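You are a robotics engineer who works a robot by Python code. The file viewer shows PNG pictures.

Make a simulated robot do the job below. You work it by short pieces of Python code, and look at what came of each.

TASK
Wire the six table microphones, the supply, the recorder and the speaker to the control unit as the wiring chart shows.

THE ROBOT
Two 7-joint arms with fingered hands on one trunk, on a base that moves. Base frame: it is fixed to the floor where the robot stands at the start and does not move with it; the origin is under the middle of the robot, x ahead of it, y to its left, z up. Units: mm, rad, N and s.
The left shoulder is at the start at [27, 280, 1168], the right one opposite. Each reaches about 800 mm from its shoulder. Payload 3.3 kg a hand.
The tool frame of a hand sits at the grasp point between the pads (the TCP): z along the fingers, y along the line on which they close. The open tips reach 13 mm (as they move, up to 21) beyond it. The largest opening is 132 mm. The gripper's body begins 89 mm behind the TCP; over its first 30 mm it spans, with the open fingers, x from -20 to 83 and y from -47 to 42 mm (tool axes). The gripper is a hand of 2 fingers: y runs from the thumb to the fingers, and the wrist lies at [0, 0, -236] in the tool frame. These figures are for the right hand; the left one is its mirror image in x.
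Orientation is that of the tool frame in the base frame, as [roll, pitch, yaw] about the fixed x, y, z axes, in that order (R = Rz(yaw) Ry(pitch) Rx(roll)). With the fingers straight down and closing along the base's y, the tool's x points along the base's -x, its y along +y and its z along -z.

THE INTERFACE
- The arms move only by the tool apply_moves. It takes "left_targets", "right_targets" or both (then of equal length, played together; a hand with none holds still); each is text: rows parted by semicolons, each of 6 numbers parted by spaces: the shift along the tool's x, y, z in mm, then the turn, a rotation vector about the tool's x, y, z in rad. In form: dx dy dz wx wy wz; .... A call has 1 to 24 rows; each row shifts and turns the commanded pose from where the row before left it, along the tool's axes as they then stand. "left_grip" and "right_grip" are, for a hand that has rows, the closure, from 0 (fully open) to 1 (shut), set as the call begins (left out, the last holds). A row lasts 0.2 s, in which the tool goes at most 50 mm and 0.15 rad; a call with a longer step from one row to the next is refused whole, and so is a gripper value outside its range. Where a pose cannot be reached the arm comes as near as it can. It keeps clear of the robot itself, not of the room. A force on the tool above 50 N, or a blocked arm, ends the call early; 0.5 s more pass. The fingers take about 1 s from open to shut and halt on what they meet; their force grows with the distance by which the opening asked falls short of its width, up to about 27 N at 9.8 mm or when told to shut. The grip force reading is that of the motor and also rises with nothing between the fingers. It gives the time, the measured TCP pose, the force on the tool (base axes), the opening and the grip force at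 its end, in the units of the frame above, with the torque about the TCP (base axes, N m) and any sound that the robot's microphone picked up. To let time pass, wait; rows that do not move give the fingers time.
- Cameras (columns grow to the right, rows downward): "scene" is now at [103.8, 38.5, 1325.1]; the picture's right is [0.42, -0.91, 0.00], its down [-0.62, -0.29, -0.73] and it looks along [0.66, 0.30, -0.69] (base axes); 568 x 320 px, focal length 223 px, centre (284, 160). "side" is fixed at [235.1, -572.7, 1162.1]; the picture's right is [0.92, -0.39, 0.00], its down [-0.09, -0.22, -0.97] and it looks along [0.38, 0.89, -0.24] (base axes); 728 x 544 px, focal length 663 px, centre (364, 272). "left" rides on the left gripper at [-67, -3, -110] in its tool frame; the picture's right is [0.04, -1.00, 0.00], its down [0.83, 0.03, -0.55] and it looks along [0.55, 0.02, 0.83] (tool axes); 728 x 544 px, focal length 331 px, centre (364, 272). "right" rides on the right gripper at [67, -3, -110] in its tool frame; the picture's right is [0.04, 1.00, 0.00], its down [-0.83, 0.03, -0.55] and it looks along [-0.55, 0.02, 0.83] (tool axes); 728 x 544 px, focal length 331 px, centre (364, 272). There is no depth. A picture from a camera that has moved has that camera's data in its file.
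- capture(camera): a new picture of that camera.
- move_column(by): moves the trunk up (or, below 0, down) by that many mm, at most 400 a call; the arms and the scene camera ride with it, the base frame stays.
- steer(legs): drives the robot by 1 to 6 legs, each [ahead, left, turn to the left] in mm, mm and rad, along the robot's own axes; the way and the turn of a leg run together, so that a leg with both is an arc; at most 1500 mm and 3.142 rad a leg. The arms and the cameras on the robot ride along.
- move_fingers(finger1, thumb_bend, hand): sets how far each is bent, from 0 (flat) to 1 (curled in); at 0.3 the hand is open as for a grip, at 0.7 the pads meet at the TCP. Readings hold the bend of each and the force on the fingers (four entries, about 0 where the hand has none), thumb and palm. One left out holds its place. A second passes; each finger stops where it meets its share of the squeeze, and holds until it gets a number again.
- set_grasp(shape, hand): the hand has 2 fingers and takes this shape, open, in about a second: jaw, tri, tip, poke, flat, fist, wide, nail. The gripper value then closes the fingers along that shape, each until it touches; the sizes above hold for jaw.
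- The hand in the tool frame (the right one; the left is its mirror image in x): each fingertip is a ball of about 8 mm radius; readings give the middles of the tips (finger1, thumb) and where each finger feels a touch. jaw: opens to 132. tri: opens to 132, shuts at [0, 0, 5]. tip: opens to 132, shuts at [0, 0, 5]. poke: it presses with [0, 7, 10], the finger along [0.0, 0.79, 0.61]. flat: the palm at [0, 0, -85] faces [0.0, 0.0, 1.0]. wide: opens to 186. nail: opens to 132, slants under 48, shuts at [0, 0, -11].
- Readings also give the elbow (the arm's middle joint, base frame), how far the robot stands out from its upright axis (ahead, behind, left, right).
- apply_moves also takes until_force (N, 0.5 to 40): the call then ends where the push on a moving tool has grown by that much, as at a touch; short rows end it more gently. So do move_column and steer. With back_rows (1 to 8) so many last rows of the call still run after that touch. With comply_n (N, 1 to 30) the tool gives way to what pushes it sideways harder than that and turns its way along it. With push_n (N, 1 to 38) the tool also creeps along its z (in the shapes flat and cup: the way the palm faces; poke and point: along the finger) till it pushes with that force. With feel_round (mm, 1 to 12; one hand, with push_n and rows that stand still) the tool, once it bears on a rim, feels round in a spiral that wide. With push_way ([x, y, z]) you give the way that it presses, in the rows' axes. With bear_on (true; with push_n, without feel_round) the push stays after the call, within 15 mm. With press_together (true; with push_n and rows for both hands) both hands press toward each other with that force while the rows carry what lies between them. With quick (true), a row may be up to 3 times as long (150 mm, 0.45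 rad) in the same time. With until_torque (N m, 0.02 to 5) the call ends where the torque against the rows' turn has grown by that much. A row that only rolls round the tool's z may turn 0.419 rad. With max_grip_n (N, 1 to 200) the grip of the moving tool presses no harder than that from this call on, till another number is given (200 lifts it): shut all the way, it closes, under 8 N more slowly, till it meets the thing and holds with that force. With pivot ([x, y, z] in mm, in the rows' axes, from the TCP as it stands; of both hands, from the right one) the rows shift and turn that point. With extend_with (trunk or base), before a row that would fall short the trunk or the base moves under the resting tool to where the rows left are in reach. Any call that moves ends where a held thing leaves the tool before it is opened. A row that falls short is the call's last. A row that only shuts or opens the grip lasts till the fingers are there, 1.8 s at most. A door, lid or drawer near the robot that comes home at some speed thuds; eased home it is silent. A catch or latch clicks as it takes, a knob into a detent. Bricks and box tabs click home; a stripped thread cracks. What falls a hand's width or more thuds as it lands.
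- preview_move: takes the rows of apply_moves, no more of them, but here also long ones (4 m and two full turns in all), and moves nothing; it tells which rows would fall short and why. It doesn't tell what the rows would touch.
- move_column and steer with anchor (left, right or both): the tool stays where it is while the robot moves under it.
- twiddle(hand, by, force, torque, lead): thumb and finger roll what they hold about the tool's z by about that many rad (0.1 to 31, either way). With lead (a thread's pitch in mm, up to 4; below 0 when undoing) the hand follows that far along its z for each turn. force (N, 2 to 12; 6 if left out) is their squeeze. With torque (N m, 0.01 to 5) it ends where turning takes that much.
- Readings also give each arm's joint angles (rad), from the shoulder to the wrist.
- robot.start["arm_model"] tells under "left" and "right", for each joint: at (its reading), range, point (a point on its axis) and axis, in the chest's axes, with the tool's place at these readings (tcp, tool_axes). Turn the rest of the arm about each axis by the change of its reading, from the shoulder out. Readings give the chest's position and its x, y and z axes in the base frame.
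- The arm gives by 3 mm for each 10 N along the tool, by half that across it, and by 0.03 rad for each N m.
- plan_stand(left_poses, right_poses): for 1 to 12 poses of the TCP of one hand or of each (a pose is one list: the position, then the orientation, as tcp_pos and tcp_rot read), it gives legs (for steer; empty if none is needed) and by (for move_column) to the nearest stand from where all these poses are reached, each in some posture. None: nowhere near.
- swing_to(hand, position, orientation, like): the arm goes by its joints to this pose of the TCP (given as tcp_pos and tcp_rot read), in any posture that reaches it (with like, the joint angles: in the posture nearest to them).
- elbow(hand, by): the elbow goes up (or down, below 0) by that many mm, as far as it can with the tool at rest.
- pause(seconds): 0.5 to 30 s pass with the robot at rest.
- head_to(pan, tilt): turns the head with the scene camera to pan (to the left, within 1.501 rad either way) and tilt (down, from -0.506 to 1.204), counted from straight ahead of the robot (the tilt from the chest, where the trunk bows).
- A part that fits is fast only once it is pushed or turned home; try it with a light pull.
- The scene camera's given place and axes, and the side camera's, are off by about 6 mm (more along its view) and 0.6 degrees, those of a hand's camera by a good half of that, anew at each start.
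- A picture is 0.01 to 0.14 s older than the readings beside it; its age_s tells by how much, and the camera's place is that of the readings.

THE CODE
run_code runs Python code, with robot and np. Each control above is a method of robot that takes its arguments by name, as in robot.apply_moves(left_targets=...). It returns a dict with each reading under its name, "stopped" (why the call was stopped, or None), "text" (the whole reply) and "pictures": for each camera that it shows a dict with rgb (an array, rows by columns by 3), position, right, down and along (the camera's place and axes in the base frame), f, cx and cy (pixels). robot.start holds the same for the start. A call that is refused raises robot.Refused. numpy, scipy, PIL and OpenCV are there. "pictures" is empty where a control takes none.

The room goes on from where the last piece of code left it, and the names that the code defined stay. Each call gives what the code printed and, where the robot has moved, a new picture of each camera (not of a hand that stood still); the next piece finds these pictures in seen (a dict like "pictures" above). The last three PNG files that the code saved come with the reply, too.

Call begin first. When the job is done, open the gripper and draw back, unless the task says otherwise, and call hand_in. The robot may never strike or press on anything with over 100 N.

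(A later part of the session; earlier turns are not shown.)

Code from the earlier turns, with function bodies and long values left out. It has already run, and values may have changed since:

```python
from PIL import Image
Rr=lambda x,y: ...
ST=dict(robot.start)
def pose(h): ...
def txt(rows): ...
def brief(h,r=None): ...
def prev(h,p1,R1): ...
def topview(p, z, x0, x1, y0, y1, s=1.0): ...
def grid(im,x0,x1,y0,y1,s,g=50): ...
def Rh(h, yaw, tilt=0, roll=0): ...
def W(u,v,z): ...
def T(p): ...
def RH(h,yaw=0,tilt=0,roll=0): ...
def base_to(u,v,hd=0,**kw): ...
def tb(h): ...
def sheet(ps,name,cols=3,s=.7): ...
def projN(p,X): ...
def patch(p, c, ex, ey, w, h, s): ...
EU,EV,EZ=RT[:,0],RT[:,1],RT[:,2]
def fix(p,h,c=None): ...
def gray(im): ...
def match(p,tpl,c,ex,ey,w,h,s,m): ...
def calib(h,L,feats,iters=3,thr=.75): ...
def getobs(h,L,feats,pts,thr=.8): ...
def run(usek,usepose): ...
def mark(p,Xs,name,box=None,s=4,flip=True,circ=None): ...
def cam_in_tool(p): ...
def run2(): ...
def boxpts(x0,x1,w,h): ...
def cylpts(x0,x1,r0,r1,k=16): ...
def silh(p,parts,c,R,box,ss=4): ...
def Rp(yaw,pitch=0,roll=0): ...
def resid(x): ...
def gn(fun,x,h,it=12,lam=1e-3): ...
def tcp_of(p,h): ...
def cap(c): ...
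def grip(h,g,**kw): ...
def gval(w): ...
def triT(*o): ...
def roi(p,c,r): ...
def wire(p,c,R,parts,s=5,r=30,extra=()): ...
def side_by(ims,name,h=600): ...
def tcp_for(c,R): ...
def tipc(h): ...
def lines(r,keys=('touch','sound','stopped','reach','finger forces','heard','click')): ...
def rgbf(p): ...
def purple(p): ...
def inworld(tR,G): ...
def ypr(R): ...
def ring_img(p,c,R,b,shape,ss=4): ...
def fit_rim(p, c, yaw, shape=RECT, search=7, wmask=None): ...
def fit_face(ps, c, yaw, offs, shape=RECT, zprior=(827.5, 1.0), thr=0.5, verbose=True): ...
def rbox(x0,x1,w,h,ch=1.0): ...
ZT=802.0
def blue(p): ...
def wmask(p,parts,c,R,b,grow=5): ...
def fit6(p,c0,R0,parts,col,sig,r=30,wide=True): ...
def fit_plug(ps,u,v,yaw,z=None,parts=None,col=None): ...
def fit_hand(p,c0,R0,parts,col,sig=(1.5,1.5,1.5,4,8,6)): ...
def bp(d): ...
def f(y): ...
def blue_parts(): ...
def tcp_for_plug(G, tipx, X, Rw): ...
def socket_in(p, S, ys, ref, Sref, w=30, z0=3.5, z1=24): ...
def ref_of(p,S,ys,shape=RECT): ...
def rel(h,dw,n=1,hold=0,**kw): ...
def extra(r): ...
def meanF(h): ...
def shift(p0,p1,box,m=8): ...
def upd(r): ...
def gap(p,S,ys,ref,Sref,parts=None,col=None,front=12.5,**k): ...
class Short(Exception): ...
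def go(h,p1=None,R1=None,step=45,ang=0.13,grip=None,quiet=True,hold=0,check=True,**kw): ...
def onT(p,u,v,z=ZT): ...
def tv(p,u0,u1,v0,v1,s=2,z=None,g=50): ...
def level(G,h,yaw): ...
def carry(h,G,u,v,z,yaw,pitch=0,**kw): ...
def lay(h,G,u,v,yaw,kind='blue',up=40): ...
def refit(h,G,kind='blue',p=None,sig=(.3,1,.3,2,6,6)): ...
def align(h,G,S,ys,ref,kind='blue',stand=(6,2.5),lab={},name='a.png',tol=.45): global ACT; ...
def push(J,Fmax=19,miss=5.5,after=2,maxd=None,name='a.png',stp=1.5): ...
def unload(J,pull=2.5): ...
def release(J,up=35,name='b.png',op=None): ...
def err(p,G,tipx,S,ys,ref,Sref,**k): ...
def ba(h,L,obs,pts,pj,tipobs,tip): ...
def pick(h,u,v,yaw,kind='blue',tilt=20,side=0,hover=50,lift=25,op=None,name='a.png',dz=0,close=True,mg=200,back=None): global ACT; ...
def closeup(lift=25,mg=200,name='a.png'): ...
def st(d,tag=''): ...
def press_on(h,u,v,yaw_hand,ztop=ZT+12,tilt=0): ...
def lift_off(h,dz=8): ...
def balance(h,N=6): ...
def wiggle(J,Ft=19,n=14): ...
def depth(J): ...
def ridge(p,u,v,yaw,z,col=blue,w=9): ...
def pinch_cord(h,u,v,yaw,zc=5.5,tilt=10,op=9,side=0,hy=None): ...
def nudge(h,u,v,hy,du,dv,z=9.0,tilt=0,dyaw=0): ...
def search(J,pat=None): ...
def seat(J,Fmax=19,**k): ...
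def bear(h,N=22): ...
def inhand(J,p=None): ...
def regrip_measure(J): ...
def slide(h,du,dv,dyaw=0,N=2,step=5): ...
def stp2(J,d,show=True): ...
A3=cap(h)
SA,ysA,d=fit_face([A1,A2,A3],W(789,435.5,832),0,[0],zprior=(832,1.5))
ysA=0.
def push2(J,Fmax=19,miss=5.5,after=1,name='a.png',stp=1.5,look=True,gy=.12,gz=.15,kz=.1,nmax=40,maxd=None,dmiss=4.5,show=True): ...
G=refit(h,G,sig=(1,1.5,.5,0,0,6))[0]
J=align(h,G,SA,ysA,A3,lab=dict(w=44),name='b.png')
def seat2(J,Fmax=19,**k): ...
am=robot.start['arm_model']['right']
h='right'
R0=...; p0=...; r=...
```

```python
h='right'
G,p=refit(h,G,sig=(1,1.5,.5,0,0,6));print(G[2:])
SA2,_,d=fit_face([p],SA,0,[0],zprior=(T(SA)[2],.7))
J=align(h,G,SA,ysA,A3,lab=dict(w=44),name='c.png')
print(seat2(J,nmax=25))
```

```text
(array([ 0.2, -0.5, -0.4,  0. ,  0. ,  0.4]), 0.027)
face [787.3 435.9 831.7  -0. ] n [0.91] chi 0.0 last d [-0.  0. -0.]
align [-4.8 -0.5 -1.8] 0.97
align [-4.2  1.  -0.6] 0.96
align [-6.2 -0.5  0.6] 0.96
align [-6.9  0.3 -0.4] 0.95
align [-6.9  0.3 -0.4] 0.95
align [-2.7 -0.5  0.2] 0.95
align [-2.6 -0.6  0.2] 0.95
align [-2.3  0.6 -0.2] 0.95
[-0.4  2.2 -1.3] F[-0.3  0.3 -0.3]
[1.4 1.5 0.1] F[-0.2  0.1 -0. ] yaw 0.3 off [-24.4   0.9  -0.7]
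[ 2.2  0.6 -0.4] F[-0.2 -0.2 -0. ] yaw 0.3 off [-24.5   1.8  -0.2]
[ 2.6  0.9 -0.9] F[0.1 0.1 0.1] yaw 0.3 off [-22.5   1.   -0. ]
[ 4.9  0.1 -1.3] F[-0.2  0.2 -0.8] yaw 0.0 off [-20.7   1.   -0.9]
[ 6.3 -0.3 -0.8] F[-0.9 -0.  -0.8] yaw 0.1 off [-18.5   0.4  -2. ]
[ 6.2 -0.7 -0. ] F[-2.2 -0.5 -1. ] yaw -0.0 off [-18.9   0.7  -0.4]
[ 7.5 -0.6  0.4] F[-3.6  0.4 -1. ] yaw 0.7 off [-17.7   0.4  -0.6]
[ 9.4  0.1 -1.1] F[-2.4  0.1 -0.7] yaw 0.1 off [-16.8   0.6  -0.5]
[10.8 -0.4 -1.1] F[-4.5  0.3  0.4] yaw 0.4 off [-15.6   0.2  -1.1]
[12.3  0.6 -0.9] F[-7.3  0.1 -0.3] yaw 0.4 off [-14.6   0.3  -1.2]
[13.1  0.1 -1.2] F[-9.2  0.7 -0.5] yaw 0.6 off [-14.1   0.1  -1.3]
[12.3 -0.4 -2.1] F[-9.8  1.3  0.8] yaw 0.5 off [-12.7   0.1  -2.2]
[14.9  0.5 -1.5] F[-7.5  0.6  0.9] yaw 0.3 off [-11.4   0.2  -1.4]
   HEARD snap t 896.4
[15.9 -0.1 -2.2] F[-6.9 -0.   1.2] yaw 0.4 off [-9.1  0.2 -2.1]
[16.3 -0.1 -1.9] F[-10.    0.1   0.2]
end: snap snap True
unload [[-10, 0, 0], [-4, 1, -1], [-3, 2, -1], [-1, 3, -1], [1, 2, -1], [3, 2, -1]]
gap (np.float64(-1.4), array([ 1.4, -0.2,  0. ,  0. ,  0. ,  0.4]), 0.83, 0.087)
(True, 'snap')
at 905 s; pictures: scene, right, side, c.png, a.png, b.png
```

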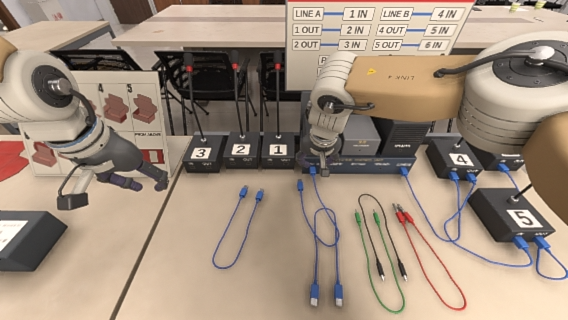

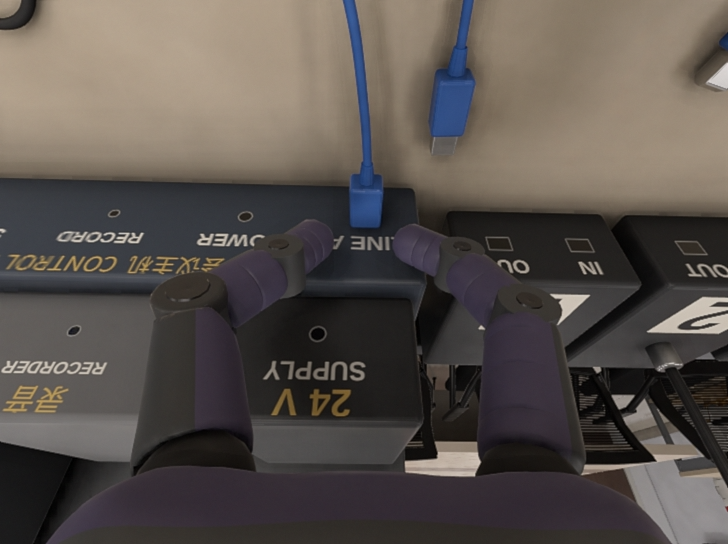

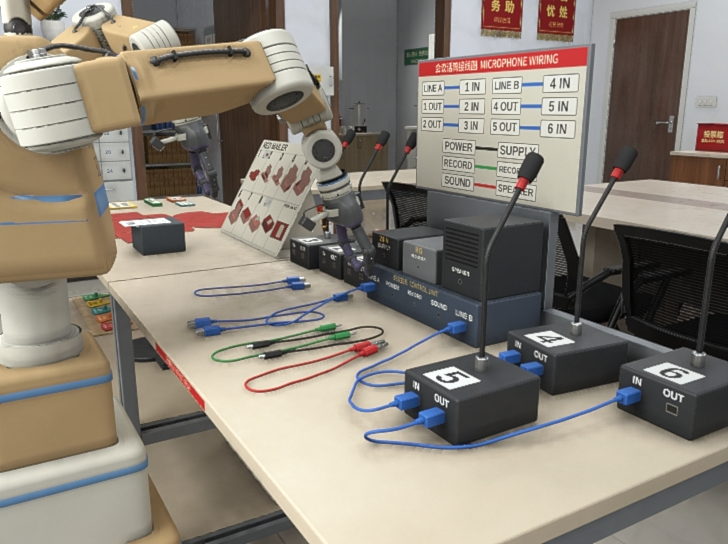

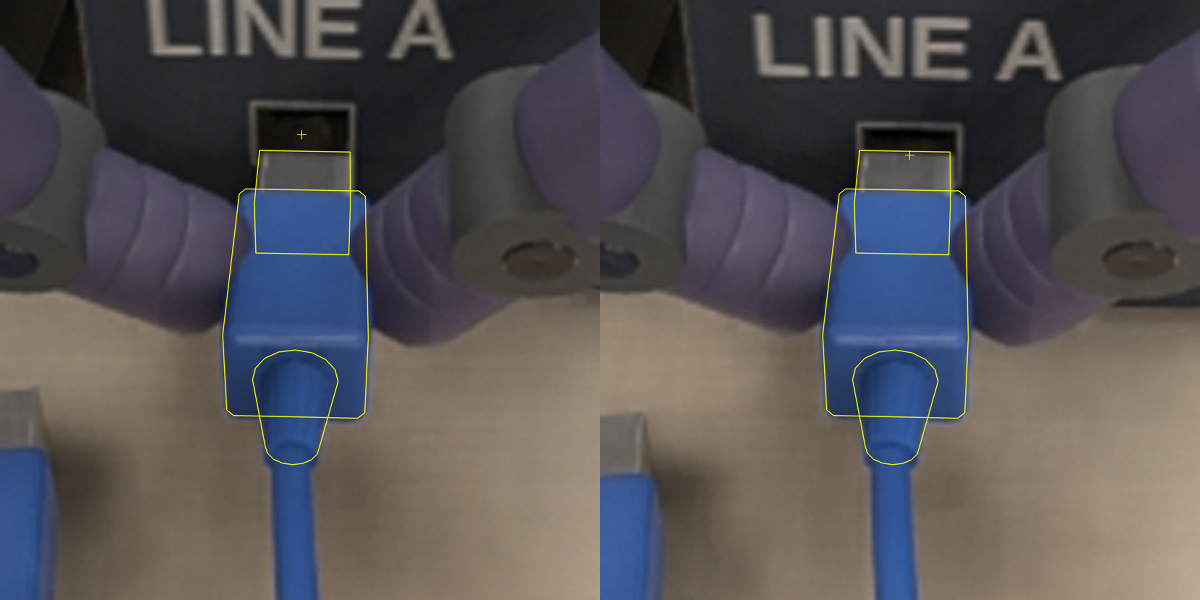

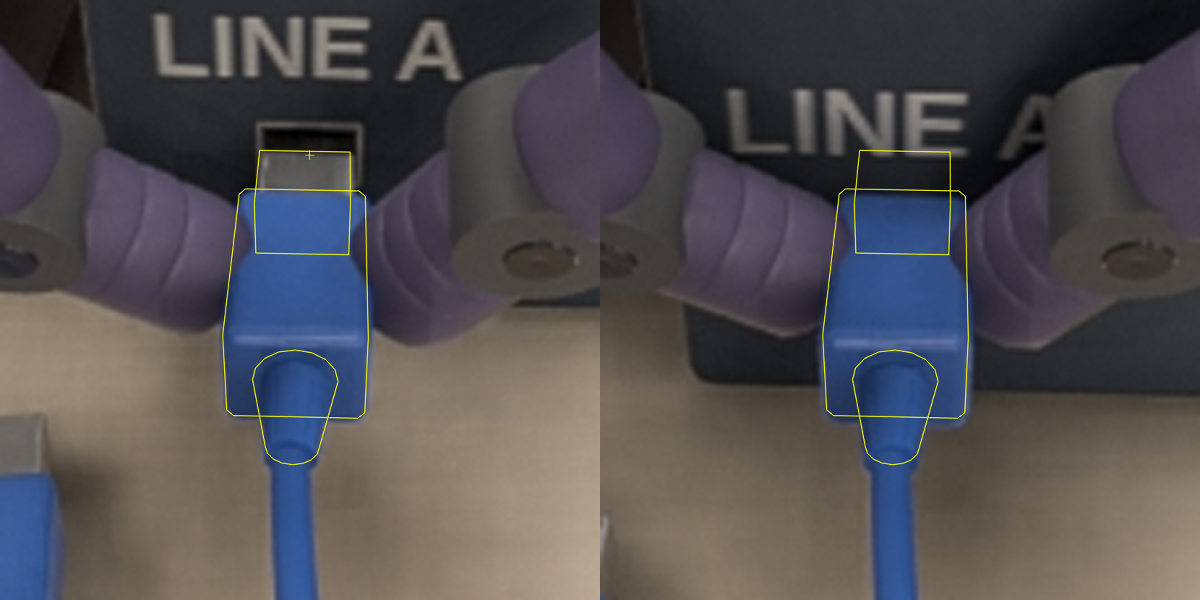

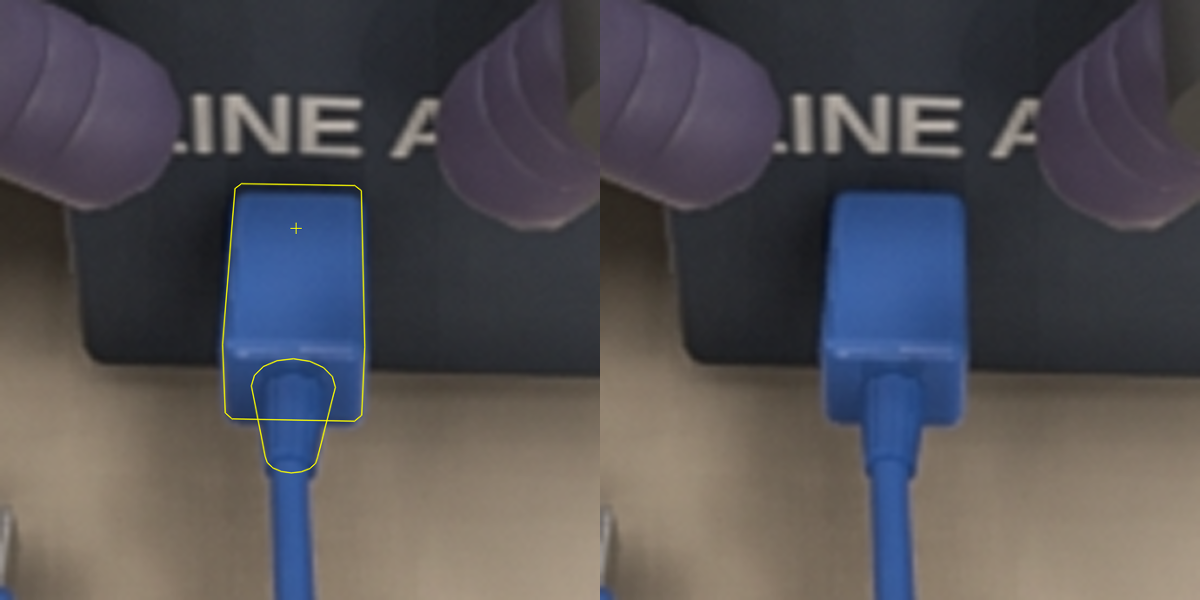

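```python
go('right',pose('right')[0]+W(-60,-20,60),None,step=30)
go('right',W(620,270,990),RH('right',0,15),step=40)
base_to(214,400)
h='left';ACT=h
go(h,W(735,560,890),RH(h,0,22),step=35,hold=4,grip=gval(60))
L1=cap(h)
go(h,W(760,530,860),RH(h,0,22),step=30,hold=4,grip=gval(90))
L2=cap(h)
go(h,W(760,556,875),RH(h,0,22),step=30,hold=4,grip=gval(40))
L3=cap(h)
side_by([patch(q,W(806,530,832),-EV,-EZ,130,70,5) for q in(L1,L2,L3)],'a.png',300)
Image.fromarray(tv(L1,660,850,400,700,4,ZT+2,50)).save('b.png')
```

```text
base [213.5 401.4] 0.09 None
at 914 s; pictures: scene, right, left, side, a.png, b.png
```

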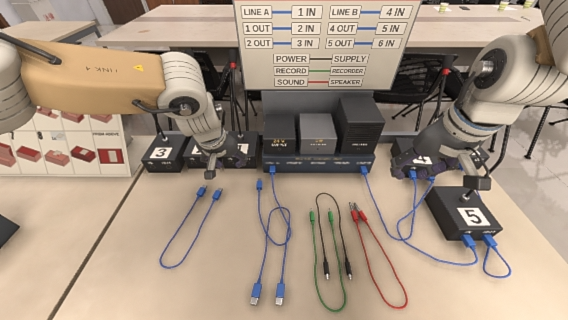

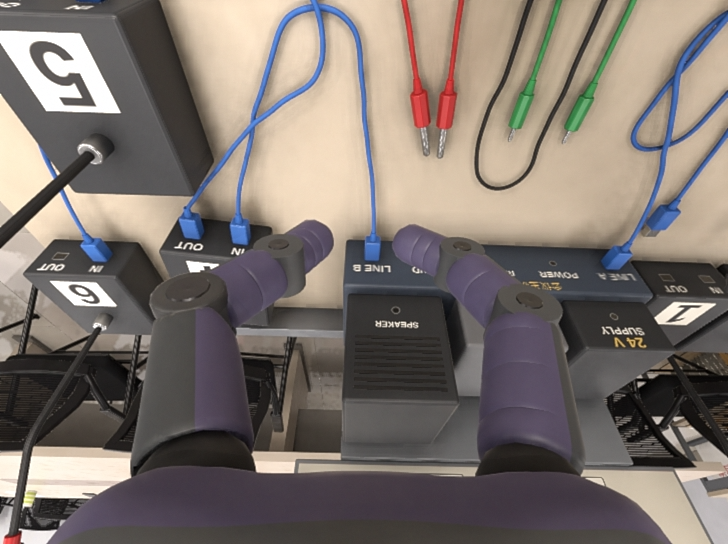

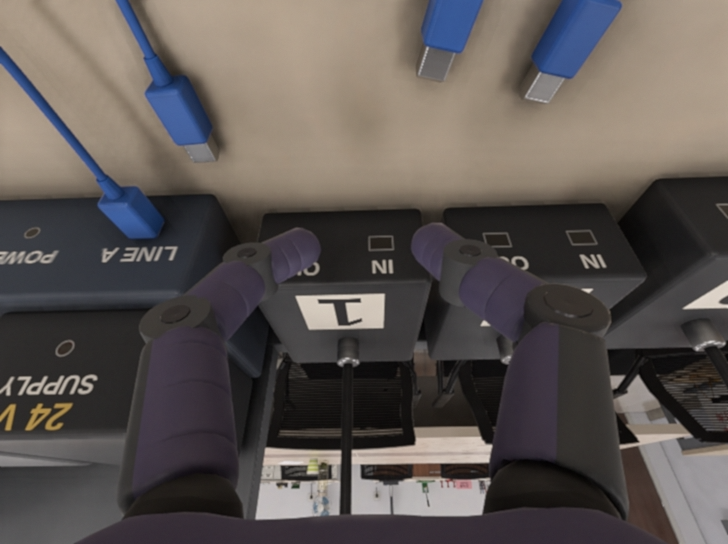

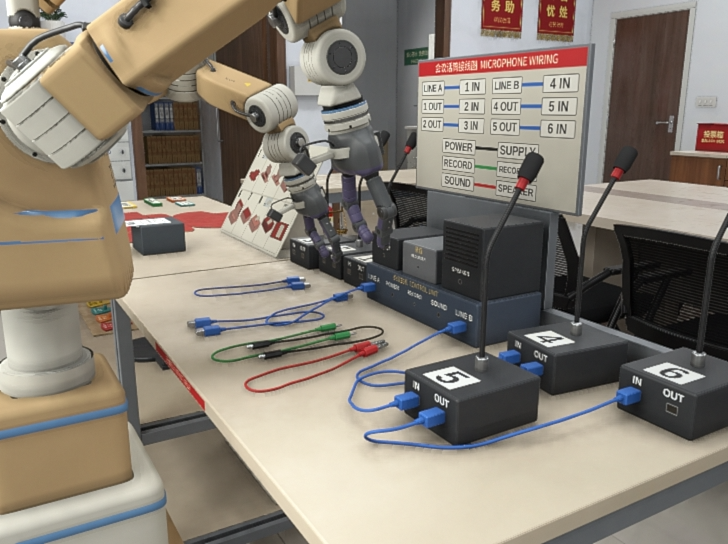

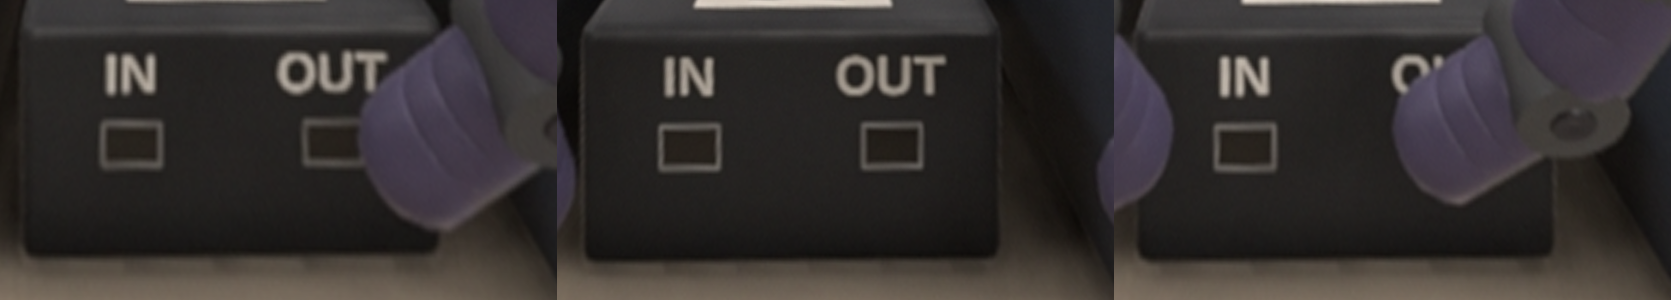

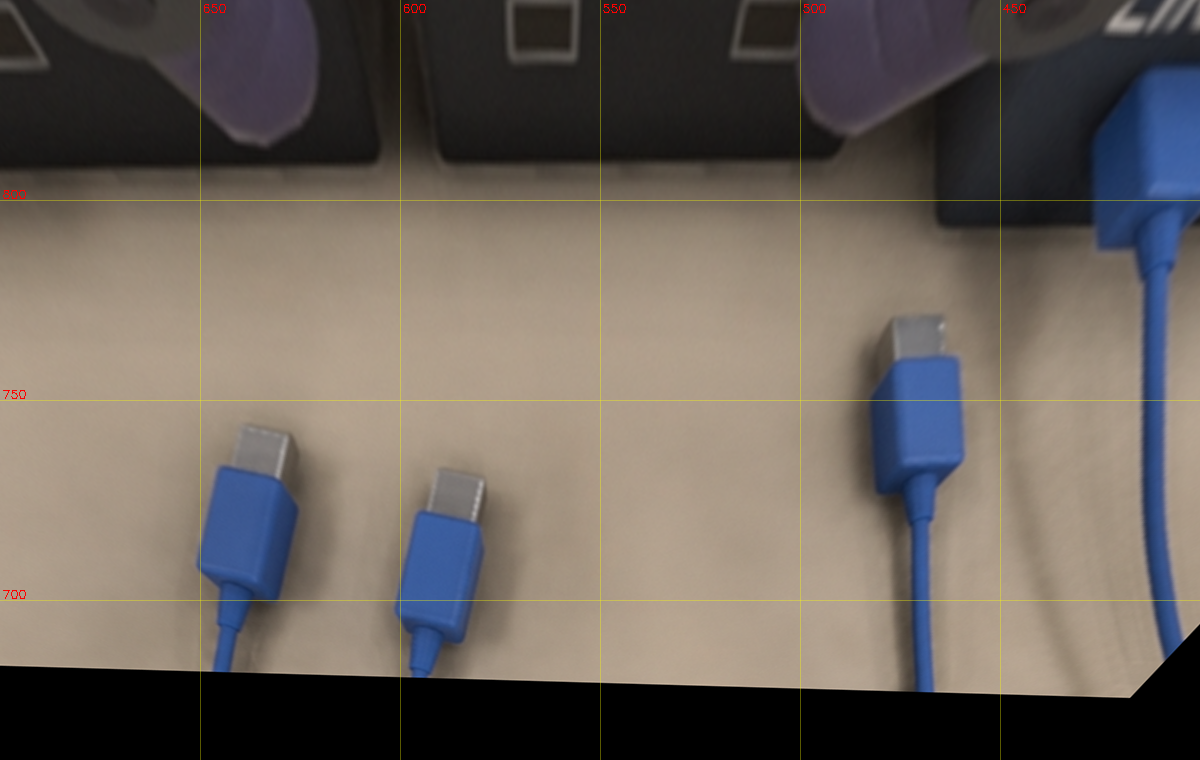

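```python
S1i,ys1,d=fit_face([L1,L2,L3],W(806,564.3,832),0,[0,-47],zprior=(832,1.5),thr=.65)
h='left'
x,e=fit_plug([L1],741,472,0);print(x,e)
G=pick(h,x[0],x[1],x[2],back=1,lift=24,op=23,side=1)
print(ST['left_finger forces'])
```

```text
face [8.052e+02 5.641e+02 8.334e+02 7.000e-01] n [0.93, 0.8, 0.93, 0.93, 0.95] chi 0.3 last d [-0.1  0.2 -0.1]
[740.64 473.21   2.5  808.  ] 0.039
fit1 [739.8 473.4   3.5 808. ] 0.025
fit2 [737.09 473.76   3.5  808.  ] 0.032
down: tip z 810.5 True [[-4.9, 18.0, 15.4], [-5.1, -22.7, 15.3]]
fit3 [739.31 474.16   2.6  807.87] 0.024 tips-plug [-0.1  0.5  2.5]
held [-0.8  0.2  7.4] (array([ 0. , -0.4,  0. ,  0. ,  0. , -0.3]), 0.06) ypr [2.2 0.  0.2] open 10.0 gf 12.1
[13.2, 0.0, 0.1, 0.0, 13.3, 0.1]
at 923 s; pictures: scene, left, side, a.png
```

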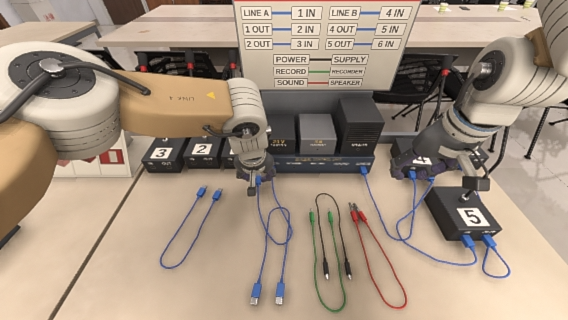

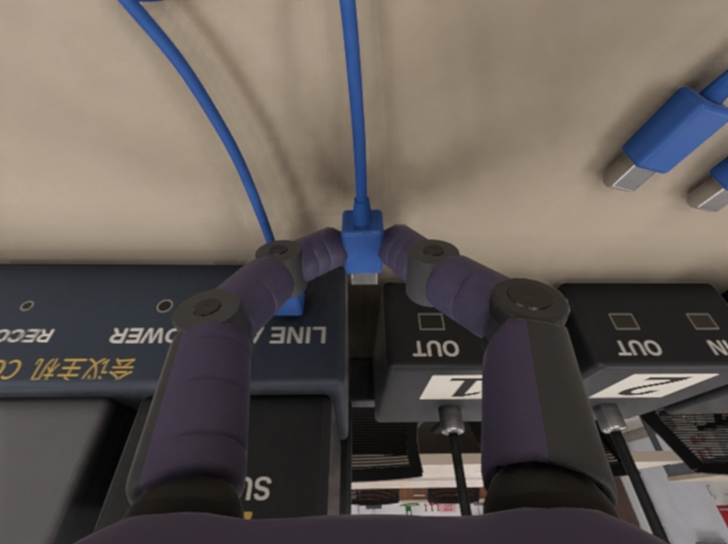

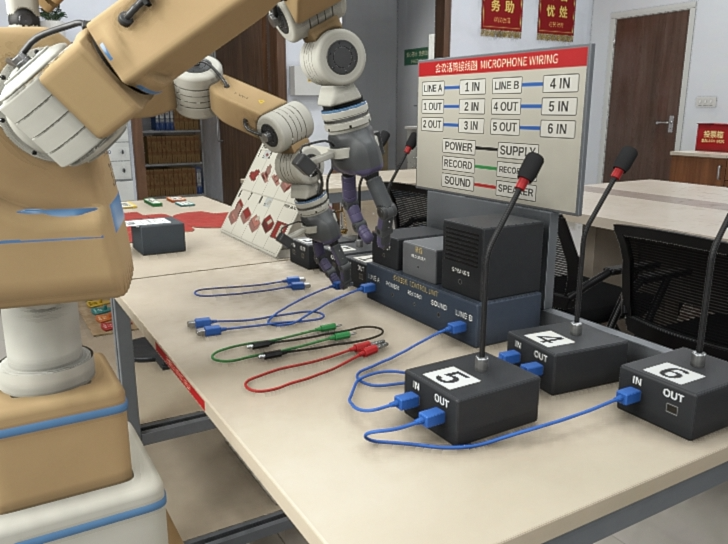

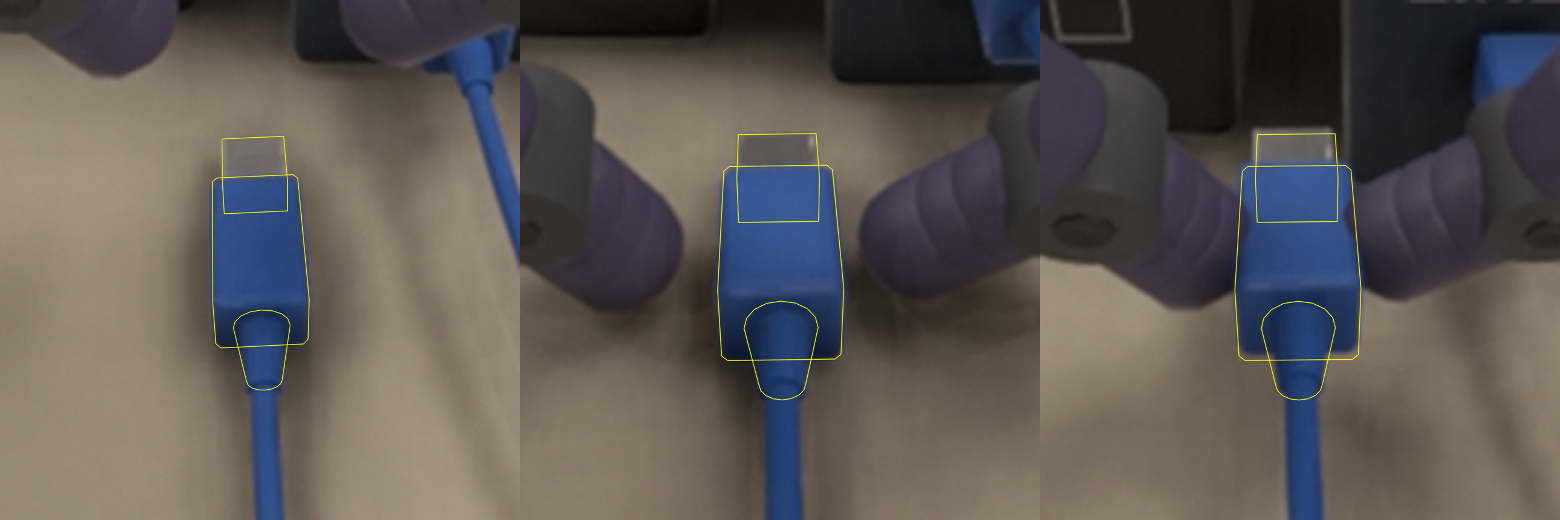

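```python
h='left'
r=grip(h,1.0,max_grip_n=30);upd(robot.pause(seconds=.6));print(ST['left_finger forces'],ST['left_opening'],ST['left_gripper_force'],ST['left_fingertips'],ST.get('left_touch'),ST['left_bend'])
print([l for l in r['text'].split('\n') if not l.startswith(('left_','right_'))])
carry(h,G,755,T(S1i)[1],833,ys1,step=12,hold=3)
G,p=refit(h,G,sig=(1,1.5,1,0,0,6));print(G[2:])
c3,R3,xx,e=fit6(p,*inworld(p['tcp'],G),blue_parts(),blue,[1,1.5,1,6,8,6],wide=False);print(xx,e,ypr(R3))
print(prev(h,pose(h)[0]+W(70,0,0),pose(h)[1]))
J=align(h,G,S1i,ys1,L3,lab=dict(w=44),name='b.png')
```

```text
[13.3, 0.0, 0.0, 0.0, 13.3, 0.0] 10.0 11.7 [[-0.2, 12.7, 5.5], [-0.3, -12.9, 4.3]] [[-0.2, 8.1, 5.2], [0.3, -7.9, 5.1]] [0.67, 0.67]
['time_s: 922.9', "left joints allow a turn about the tool's z of: [4.712, -1.92]", 'trunk travel left (down, up): [-445.0, 315.0]', 'robot x, y, heading: [160.8, 425.7, 0.129]', 'stands out: [536.0, 304.0, 336.0, 494.0]', 'chest position: [173.7, 424.7, 1163.4]', 'chest axes: [[0.9908, 0.1295, -0.0389], [-0.1296, 0.9916, 0.0011], [0.0388, 0.004, 0.9992]]', 'head pan, tilt: [0.0, 0.78]']
(array([ 2.1,  0.2, -0.6,  0. ,  0. ,  1.2]), 0.029)
[ 0.2 -0.  -0.2 -0.5  0.2 -0.1] 0.028 [ 1.8 -0.3 -0.3]
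every row is in reach
left fingertips at the last pose, as now bent (base frame): [[747.0, 651.0, 837.0], [743.0, 677.0, 837.0]]
align [-3.8 -2.6  2.2] 0.96
align [-4.5 -0.3 -0.5] 0.96
align [-7.3 -0.   1. ] 0.96
align [-5.3  0.4  0.3] 0.96
align [-5.3  0.4  0.3] 0.96
align [-3.9  0.3 -0. ] 0.96
at 930 s; pictures: scene, left, side, b.png
```

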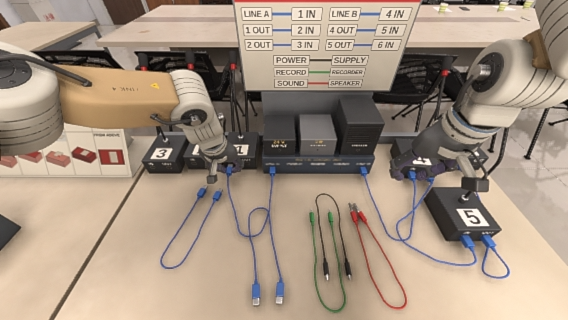

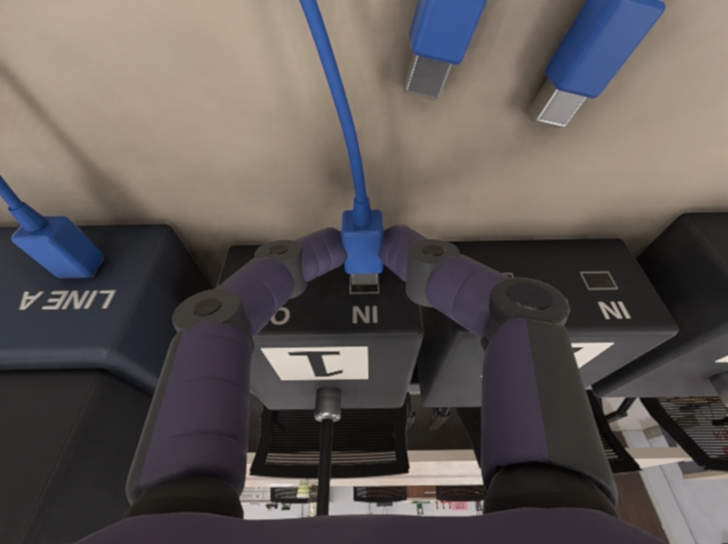

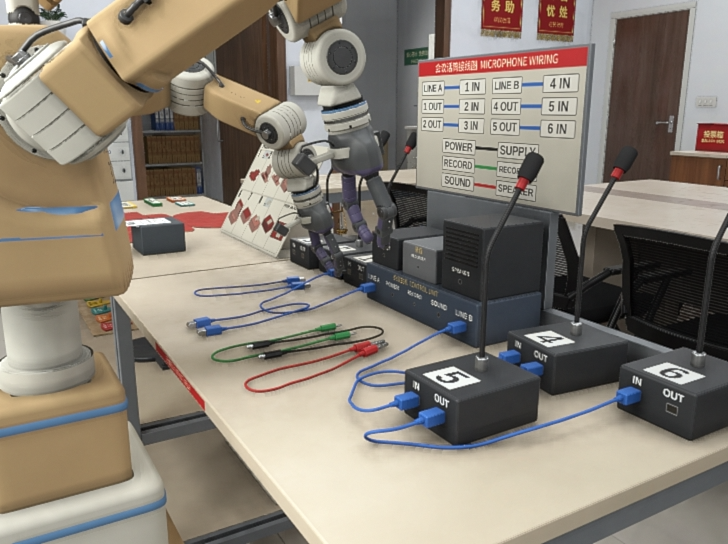

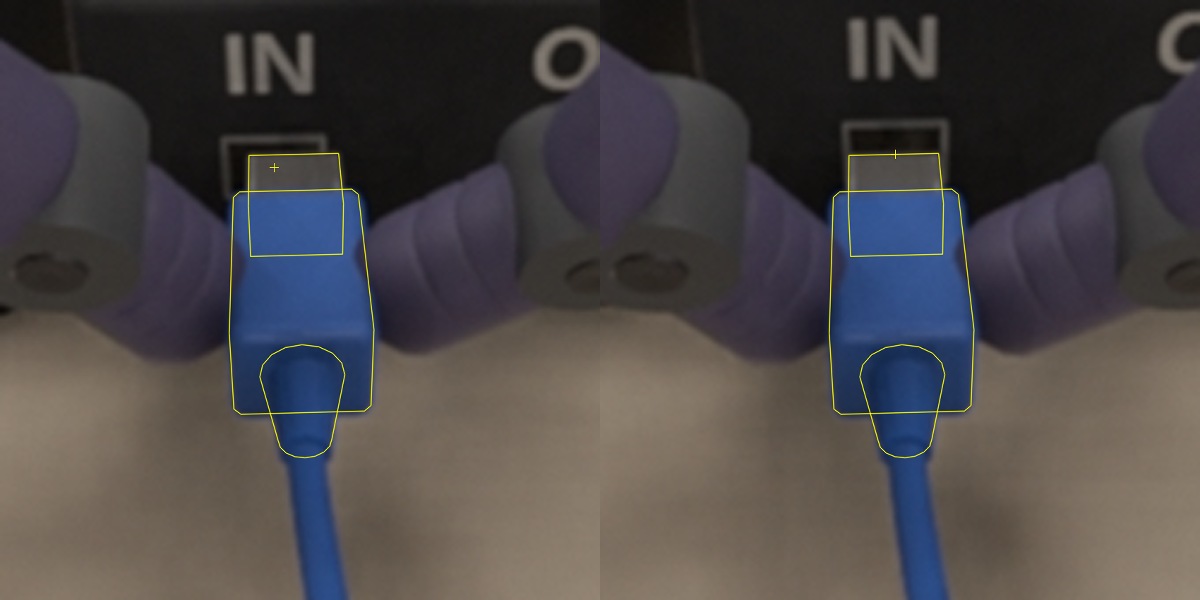

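```python
print(seat2(J,nmax=32,maxd=26))
```

```text
[-3.3  0.8  0.9] F[ 0.4  0.2 -0.4]
[-1.   0.9 -0.5] F[ 0.1 -0.5 -0.2]
[-0.6  1.2 -1. ] F[ 0.2 -0.1 -0.3]
[ 0.1  0.3 -0.2] F[-0.1 -0.5 -0.1] yaw 0.5 off [-24.7   0.3   0. ]
[3.  1.2 0.1] F[ 0.1  0.2 -0.4] yaw 0.5 off [-23.1   0.    0.4]
[ 3.5  1.5 -0.4] F[ 0.4  0.  -0. ] yaw 0.5 off [-22.6   0.2  -0.1]
[ 5.9  0.2 -0.9] F[-0.3  0.5 -0.7] yaw 0.7 off [-19.3  -0.6  -1.3]
[ 4.7  0.2 -0.9] F[-1.7  0.2 -0.4] yaw 0.7 off [-17.5  -0.3  -1.3]
[ 7.2  1.3 -2. ] F[-3.  -0.3 -0.3] yaw 1.0 off [-17.3  -0.5  -0.9]
[ 7.4  1.4 -1.7] F[-3.9 -0.4 -0.5] yaw 0.9 off [-17.3  -0.4  -0.6]
[ 9.4  0.7 -2.1] F[-4.8  0.1 -0.2] yaw 1.0 off [-14.   -0.3  -2. ]
[ 9.8  0.7 -1.9] F[-7.4 -0.5 -0.8] yaw 0.8 off [-13.8  -0.4  -1.9]
[12.   1.2 -2.5] F[-8.6 -0.2 -0.7] yaw 0.9 off [-13.8  -0.4  -1.8]
[12.4  1.  -2.7] F[-11.1   0.2  -0.4] yaw 1.4 off [-13.6  -0.5  -1.9]
[12.3  0.3 -2.1] F[-11.5   0.5  -0.4] yaw 1.6 off [-11.9  -0.7  -2.8]
[12.8  0.5 -2.3] F[-11.5  -0.4   0.2] yaw 1.2 off [-11.3  -0.5  -2.9]
   HEARD snap t 945.6
[17.   1.3 -3.3] F[-8.2 -0.   0.2] yaw 0.8 off [-7.1 -0.5 -3.5]
[18.   1.9 -2.3] F[-8.4 -1.2 -0.6]
end: snap snap True
unload [[-8, -1, -1], [-4, 0, -1], [-2, 0, -1], [0, -1, -2], [1, -2, 1], [4, -1, -1]]
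gap (np.float64(-0.8), array([ 0.8,  0.2,  0. ,  0. ,  0. , -0.2]), 0.81, 0.071)
(True, 'snap')
at 955 s; pictures: scene, left, side, a.png, b.png
```

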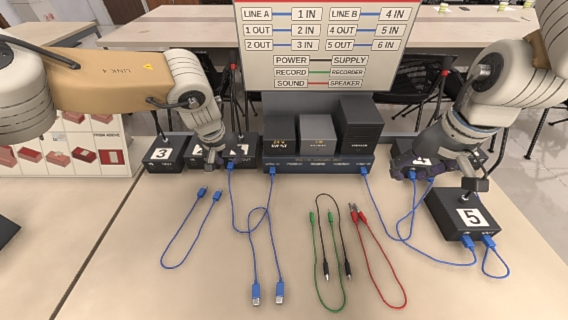

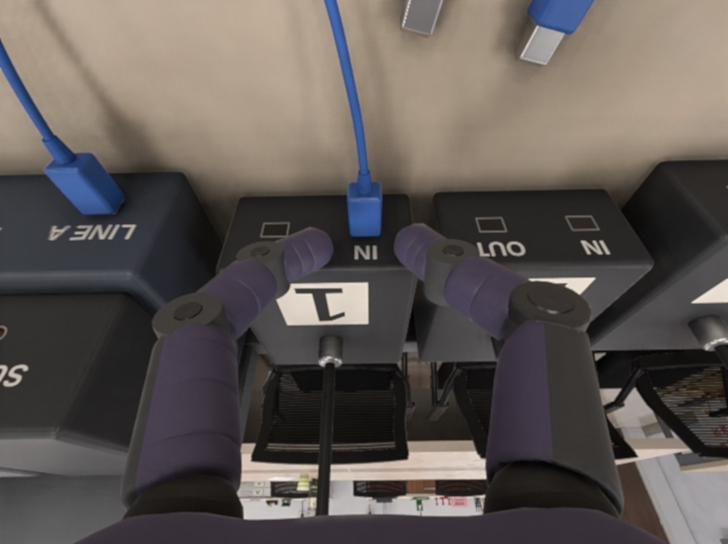

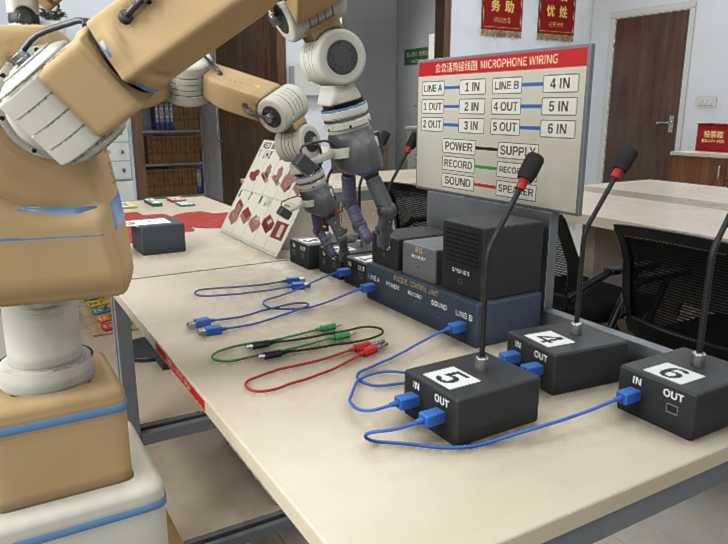

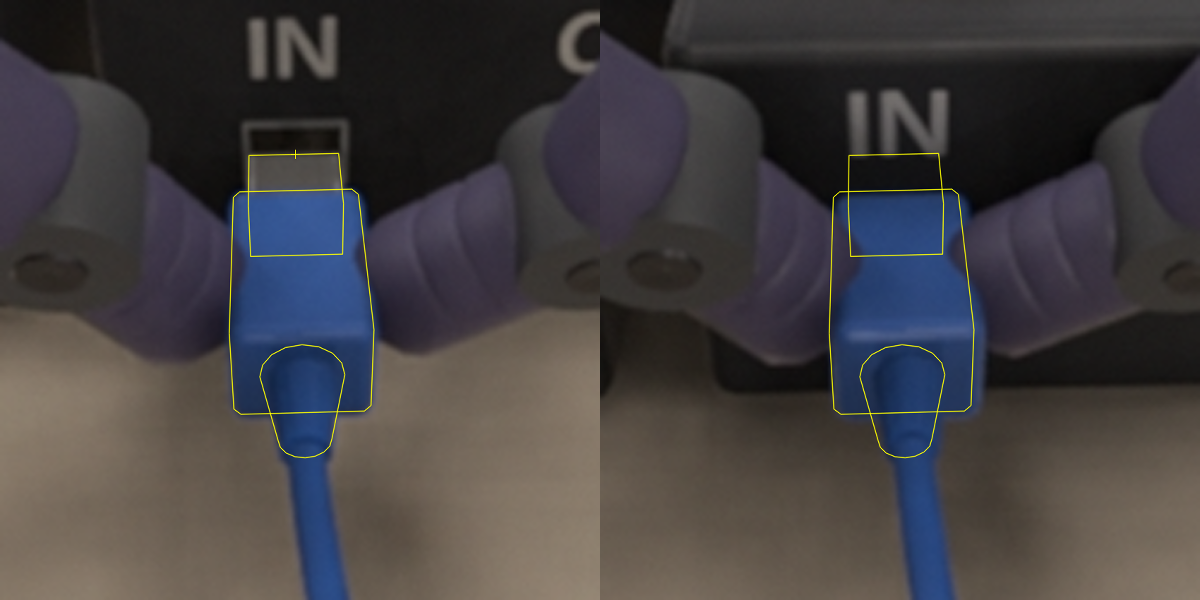

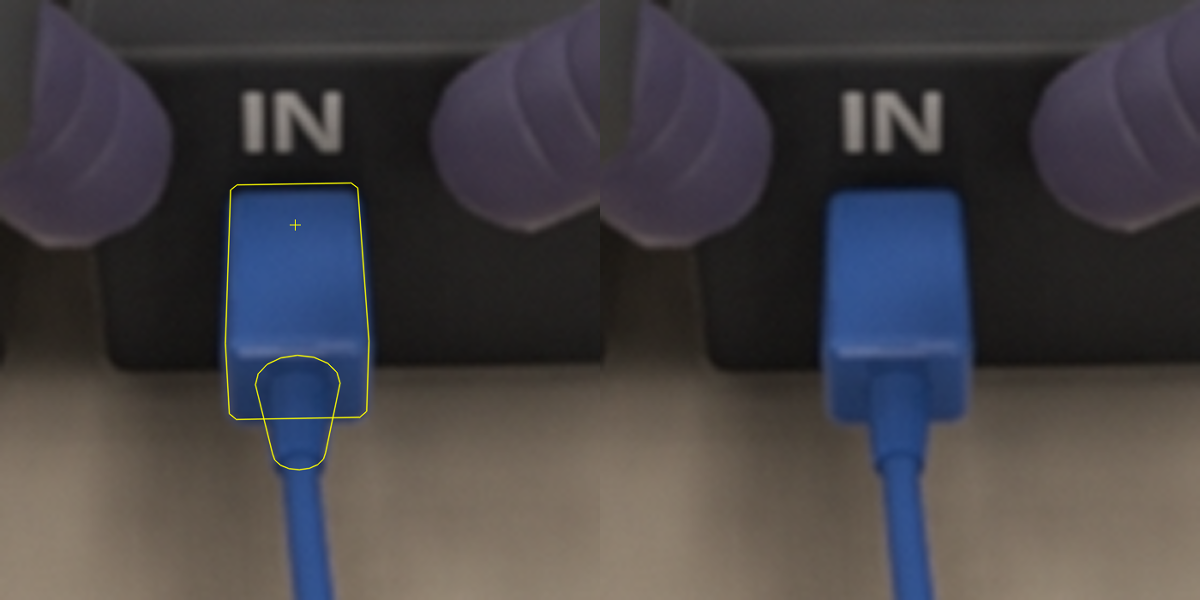

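```python
h='left'
def survey(h,vc,u=760,tilt=22):
    out=[]
    for du,dv,z,op in((-22,20,888,90),(0,-12,860,100),(0,12,876,100)):
        go(h,W(u+du,vc+dv,z),RH(h,0,tilt),step=30,hold=4,grip=gval(op));out.append(cap(h))
    return out
go(h,pose(h)[0]+W(-30,0,25),None,step=20)
M2=survey(h,650)
M3=survey(h,765,u=755)
side_by([patch(M2[1],W(806,650,832),-EV,-EZ,130,70,5),patch(M3[1],W(800,765,832),-EV,-EZ,130,70,5)],'a.png',350)
Image.fromarray(tv(M3[0],680,850,600,860,4,ZT+2,50)).save('b.png')
```

```text
at 965 s; pictures: scene, left, side, a.png, b.png
```

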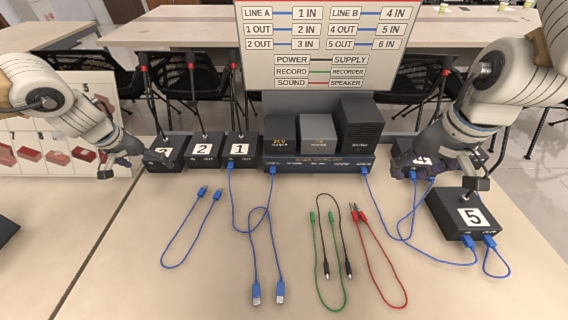

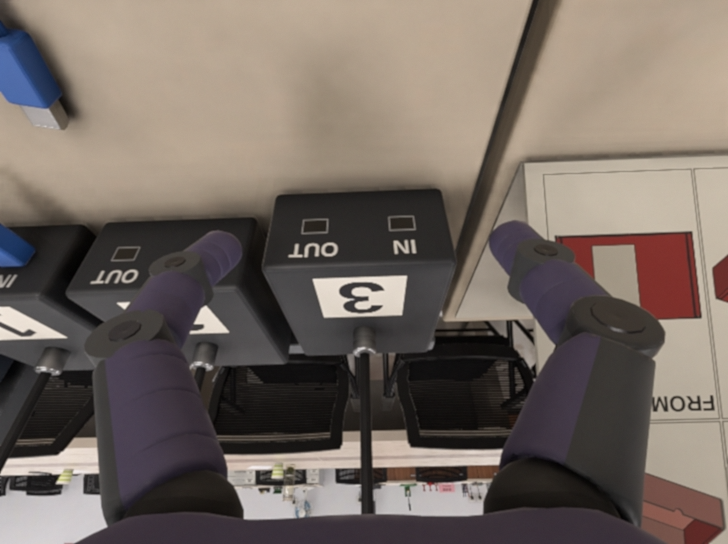

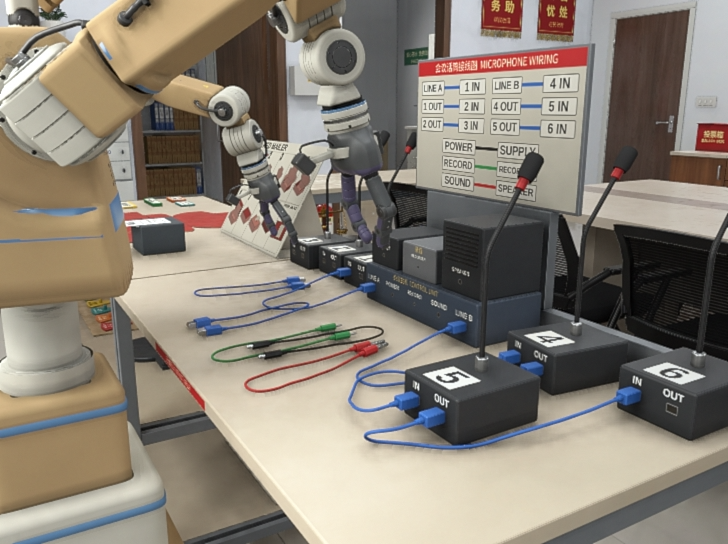

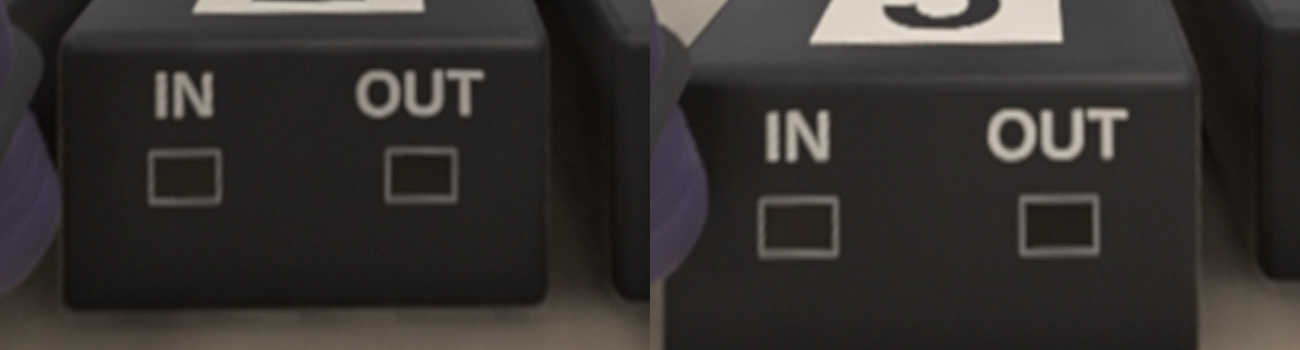

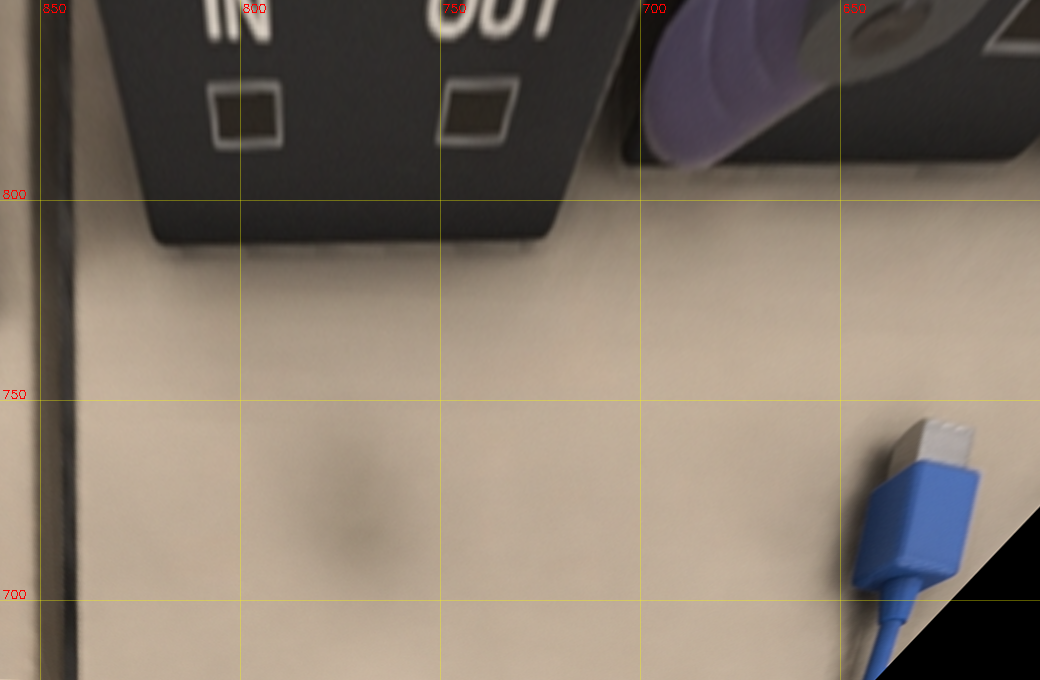

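```python
S2i,ys2,d=fit_face(M2,W(805,678,832),0,[0,-47],zprior=(832,1.5),thr=.7)
S3i,ys3,d=fit_face(M3,W(785,794,832),0,[0,-47],zprior=(832,1.5),thr=.7)
MIC3_0=(T(S3i).copy(),ys3)
h='left';R=RH(h,ys3,22);vc=T(S3i)[1]-23.5;uf=T(S3i)[0]
go(h,tcp_for(W(uf-25,vc,850),R),R,step=20,grip=gval(40),hold=3)
go(h,tcp_for(W(uf-16,vc,821),R),R,step=10,hold=2)
r=rel(h,W(42,0,0),14,until_force=11);print(r['stopped'],T(tipc(h)).round(1),T(meanF(h)).round(1))
rel(h,W(-25,0,20),4,1)
M3b=survey(h,772,u=768)
S3i,ys3,d=fit_face(M3b,W(805,794,832),0,[0,-47],zprior=(832,1.5),thr=.7)
side_by([mark(q,[S3i],None,roi(q,S3i,45),4) for q in M3b],'a.png',450)
```

```text
face [8.049e+02 6.787e+02 8.327e+02 7.000e-01] n [0.91, 0.88, 0.93, 0.92, 0.96, 0.96] chi 0.58 last d [-0.3  1.1 -0.5]
face [7.863e+02 7.962e+02 8.332e+02 6.000e-01] n [0.91, 0.9, 0.95, 0.95, 0.95, 0.93] chi 0.56 last d [0.4 0.9 1. ]
stopped in row 10 (left hand): the force on the tool changed by as much as was asked; the commanded pose now lies on the row's line, as far along as the tool got [790.4 773.1 820. ] [0.4 0.3 0.7]
face [7.981e+02 7.974e+02 8.329e+02 6.000e-01] n [0.89, 0.9, 0.94, 0.92, 0.93, 0.93] chi 0.52 last d [-0.3  0.  -0.9]
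at 975 s; pictures: scene, left, side, a.png
```

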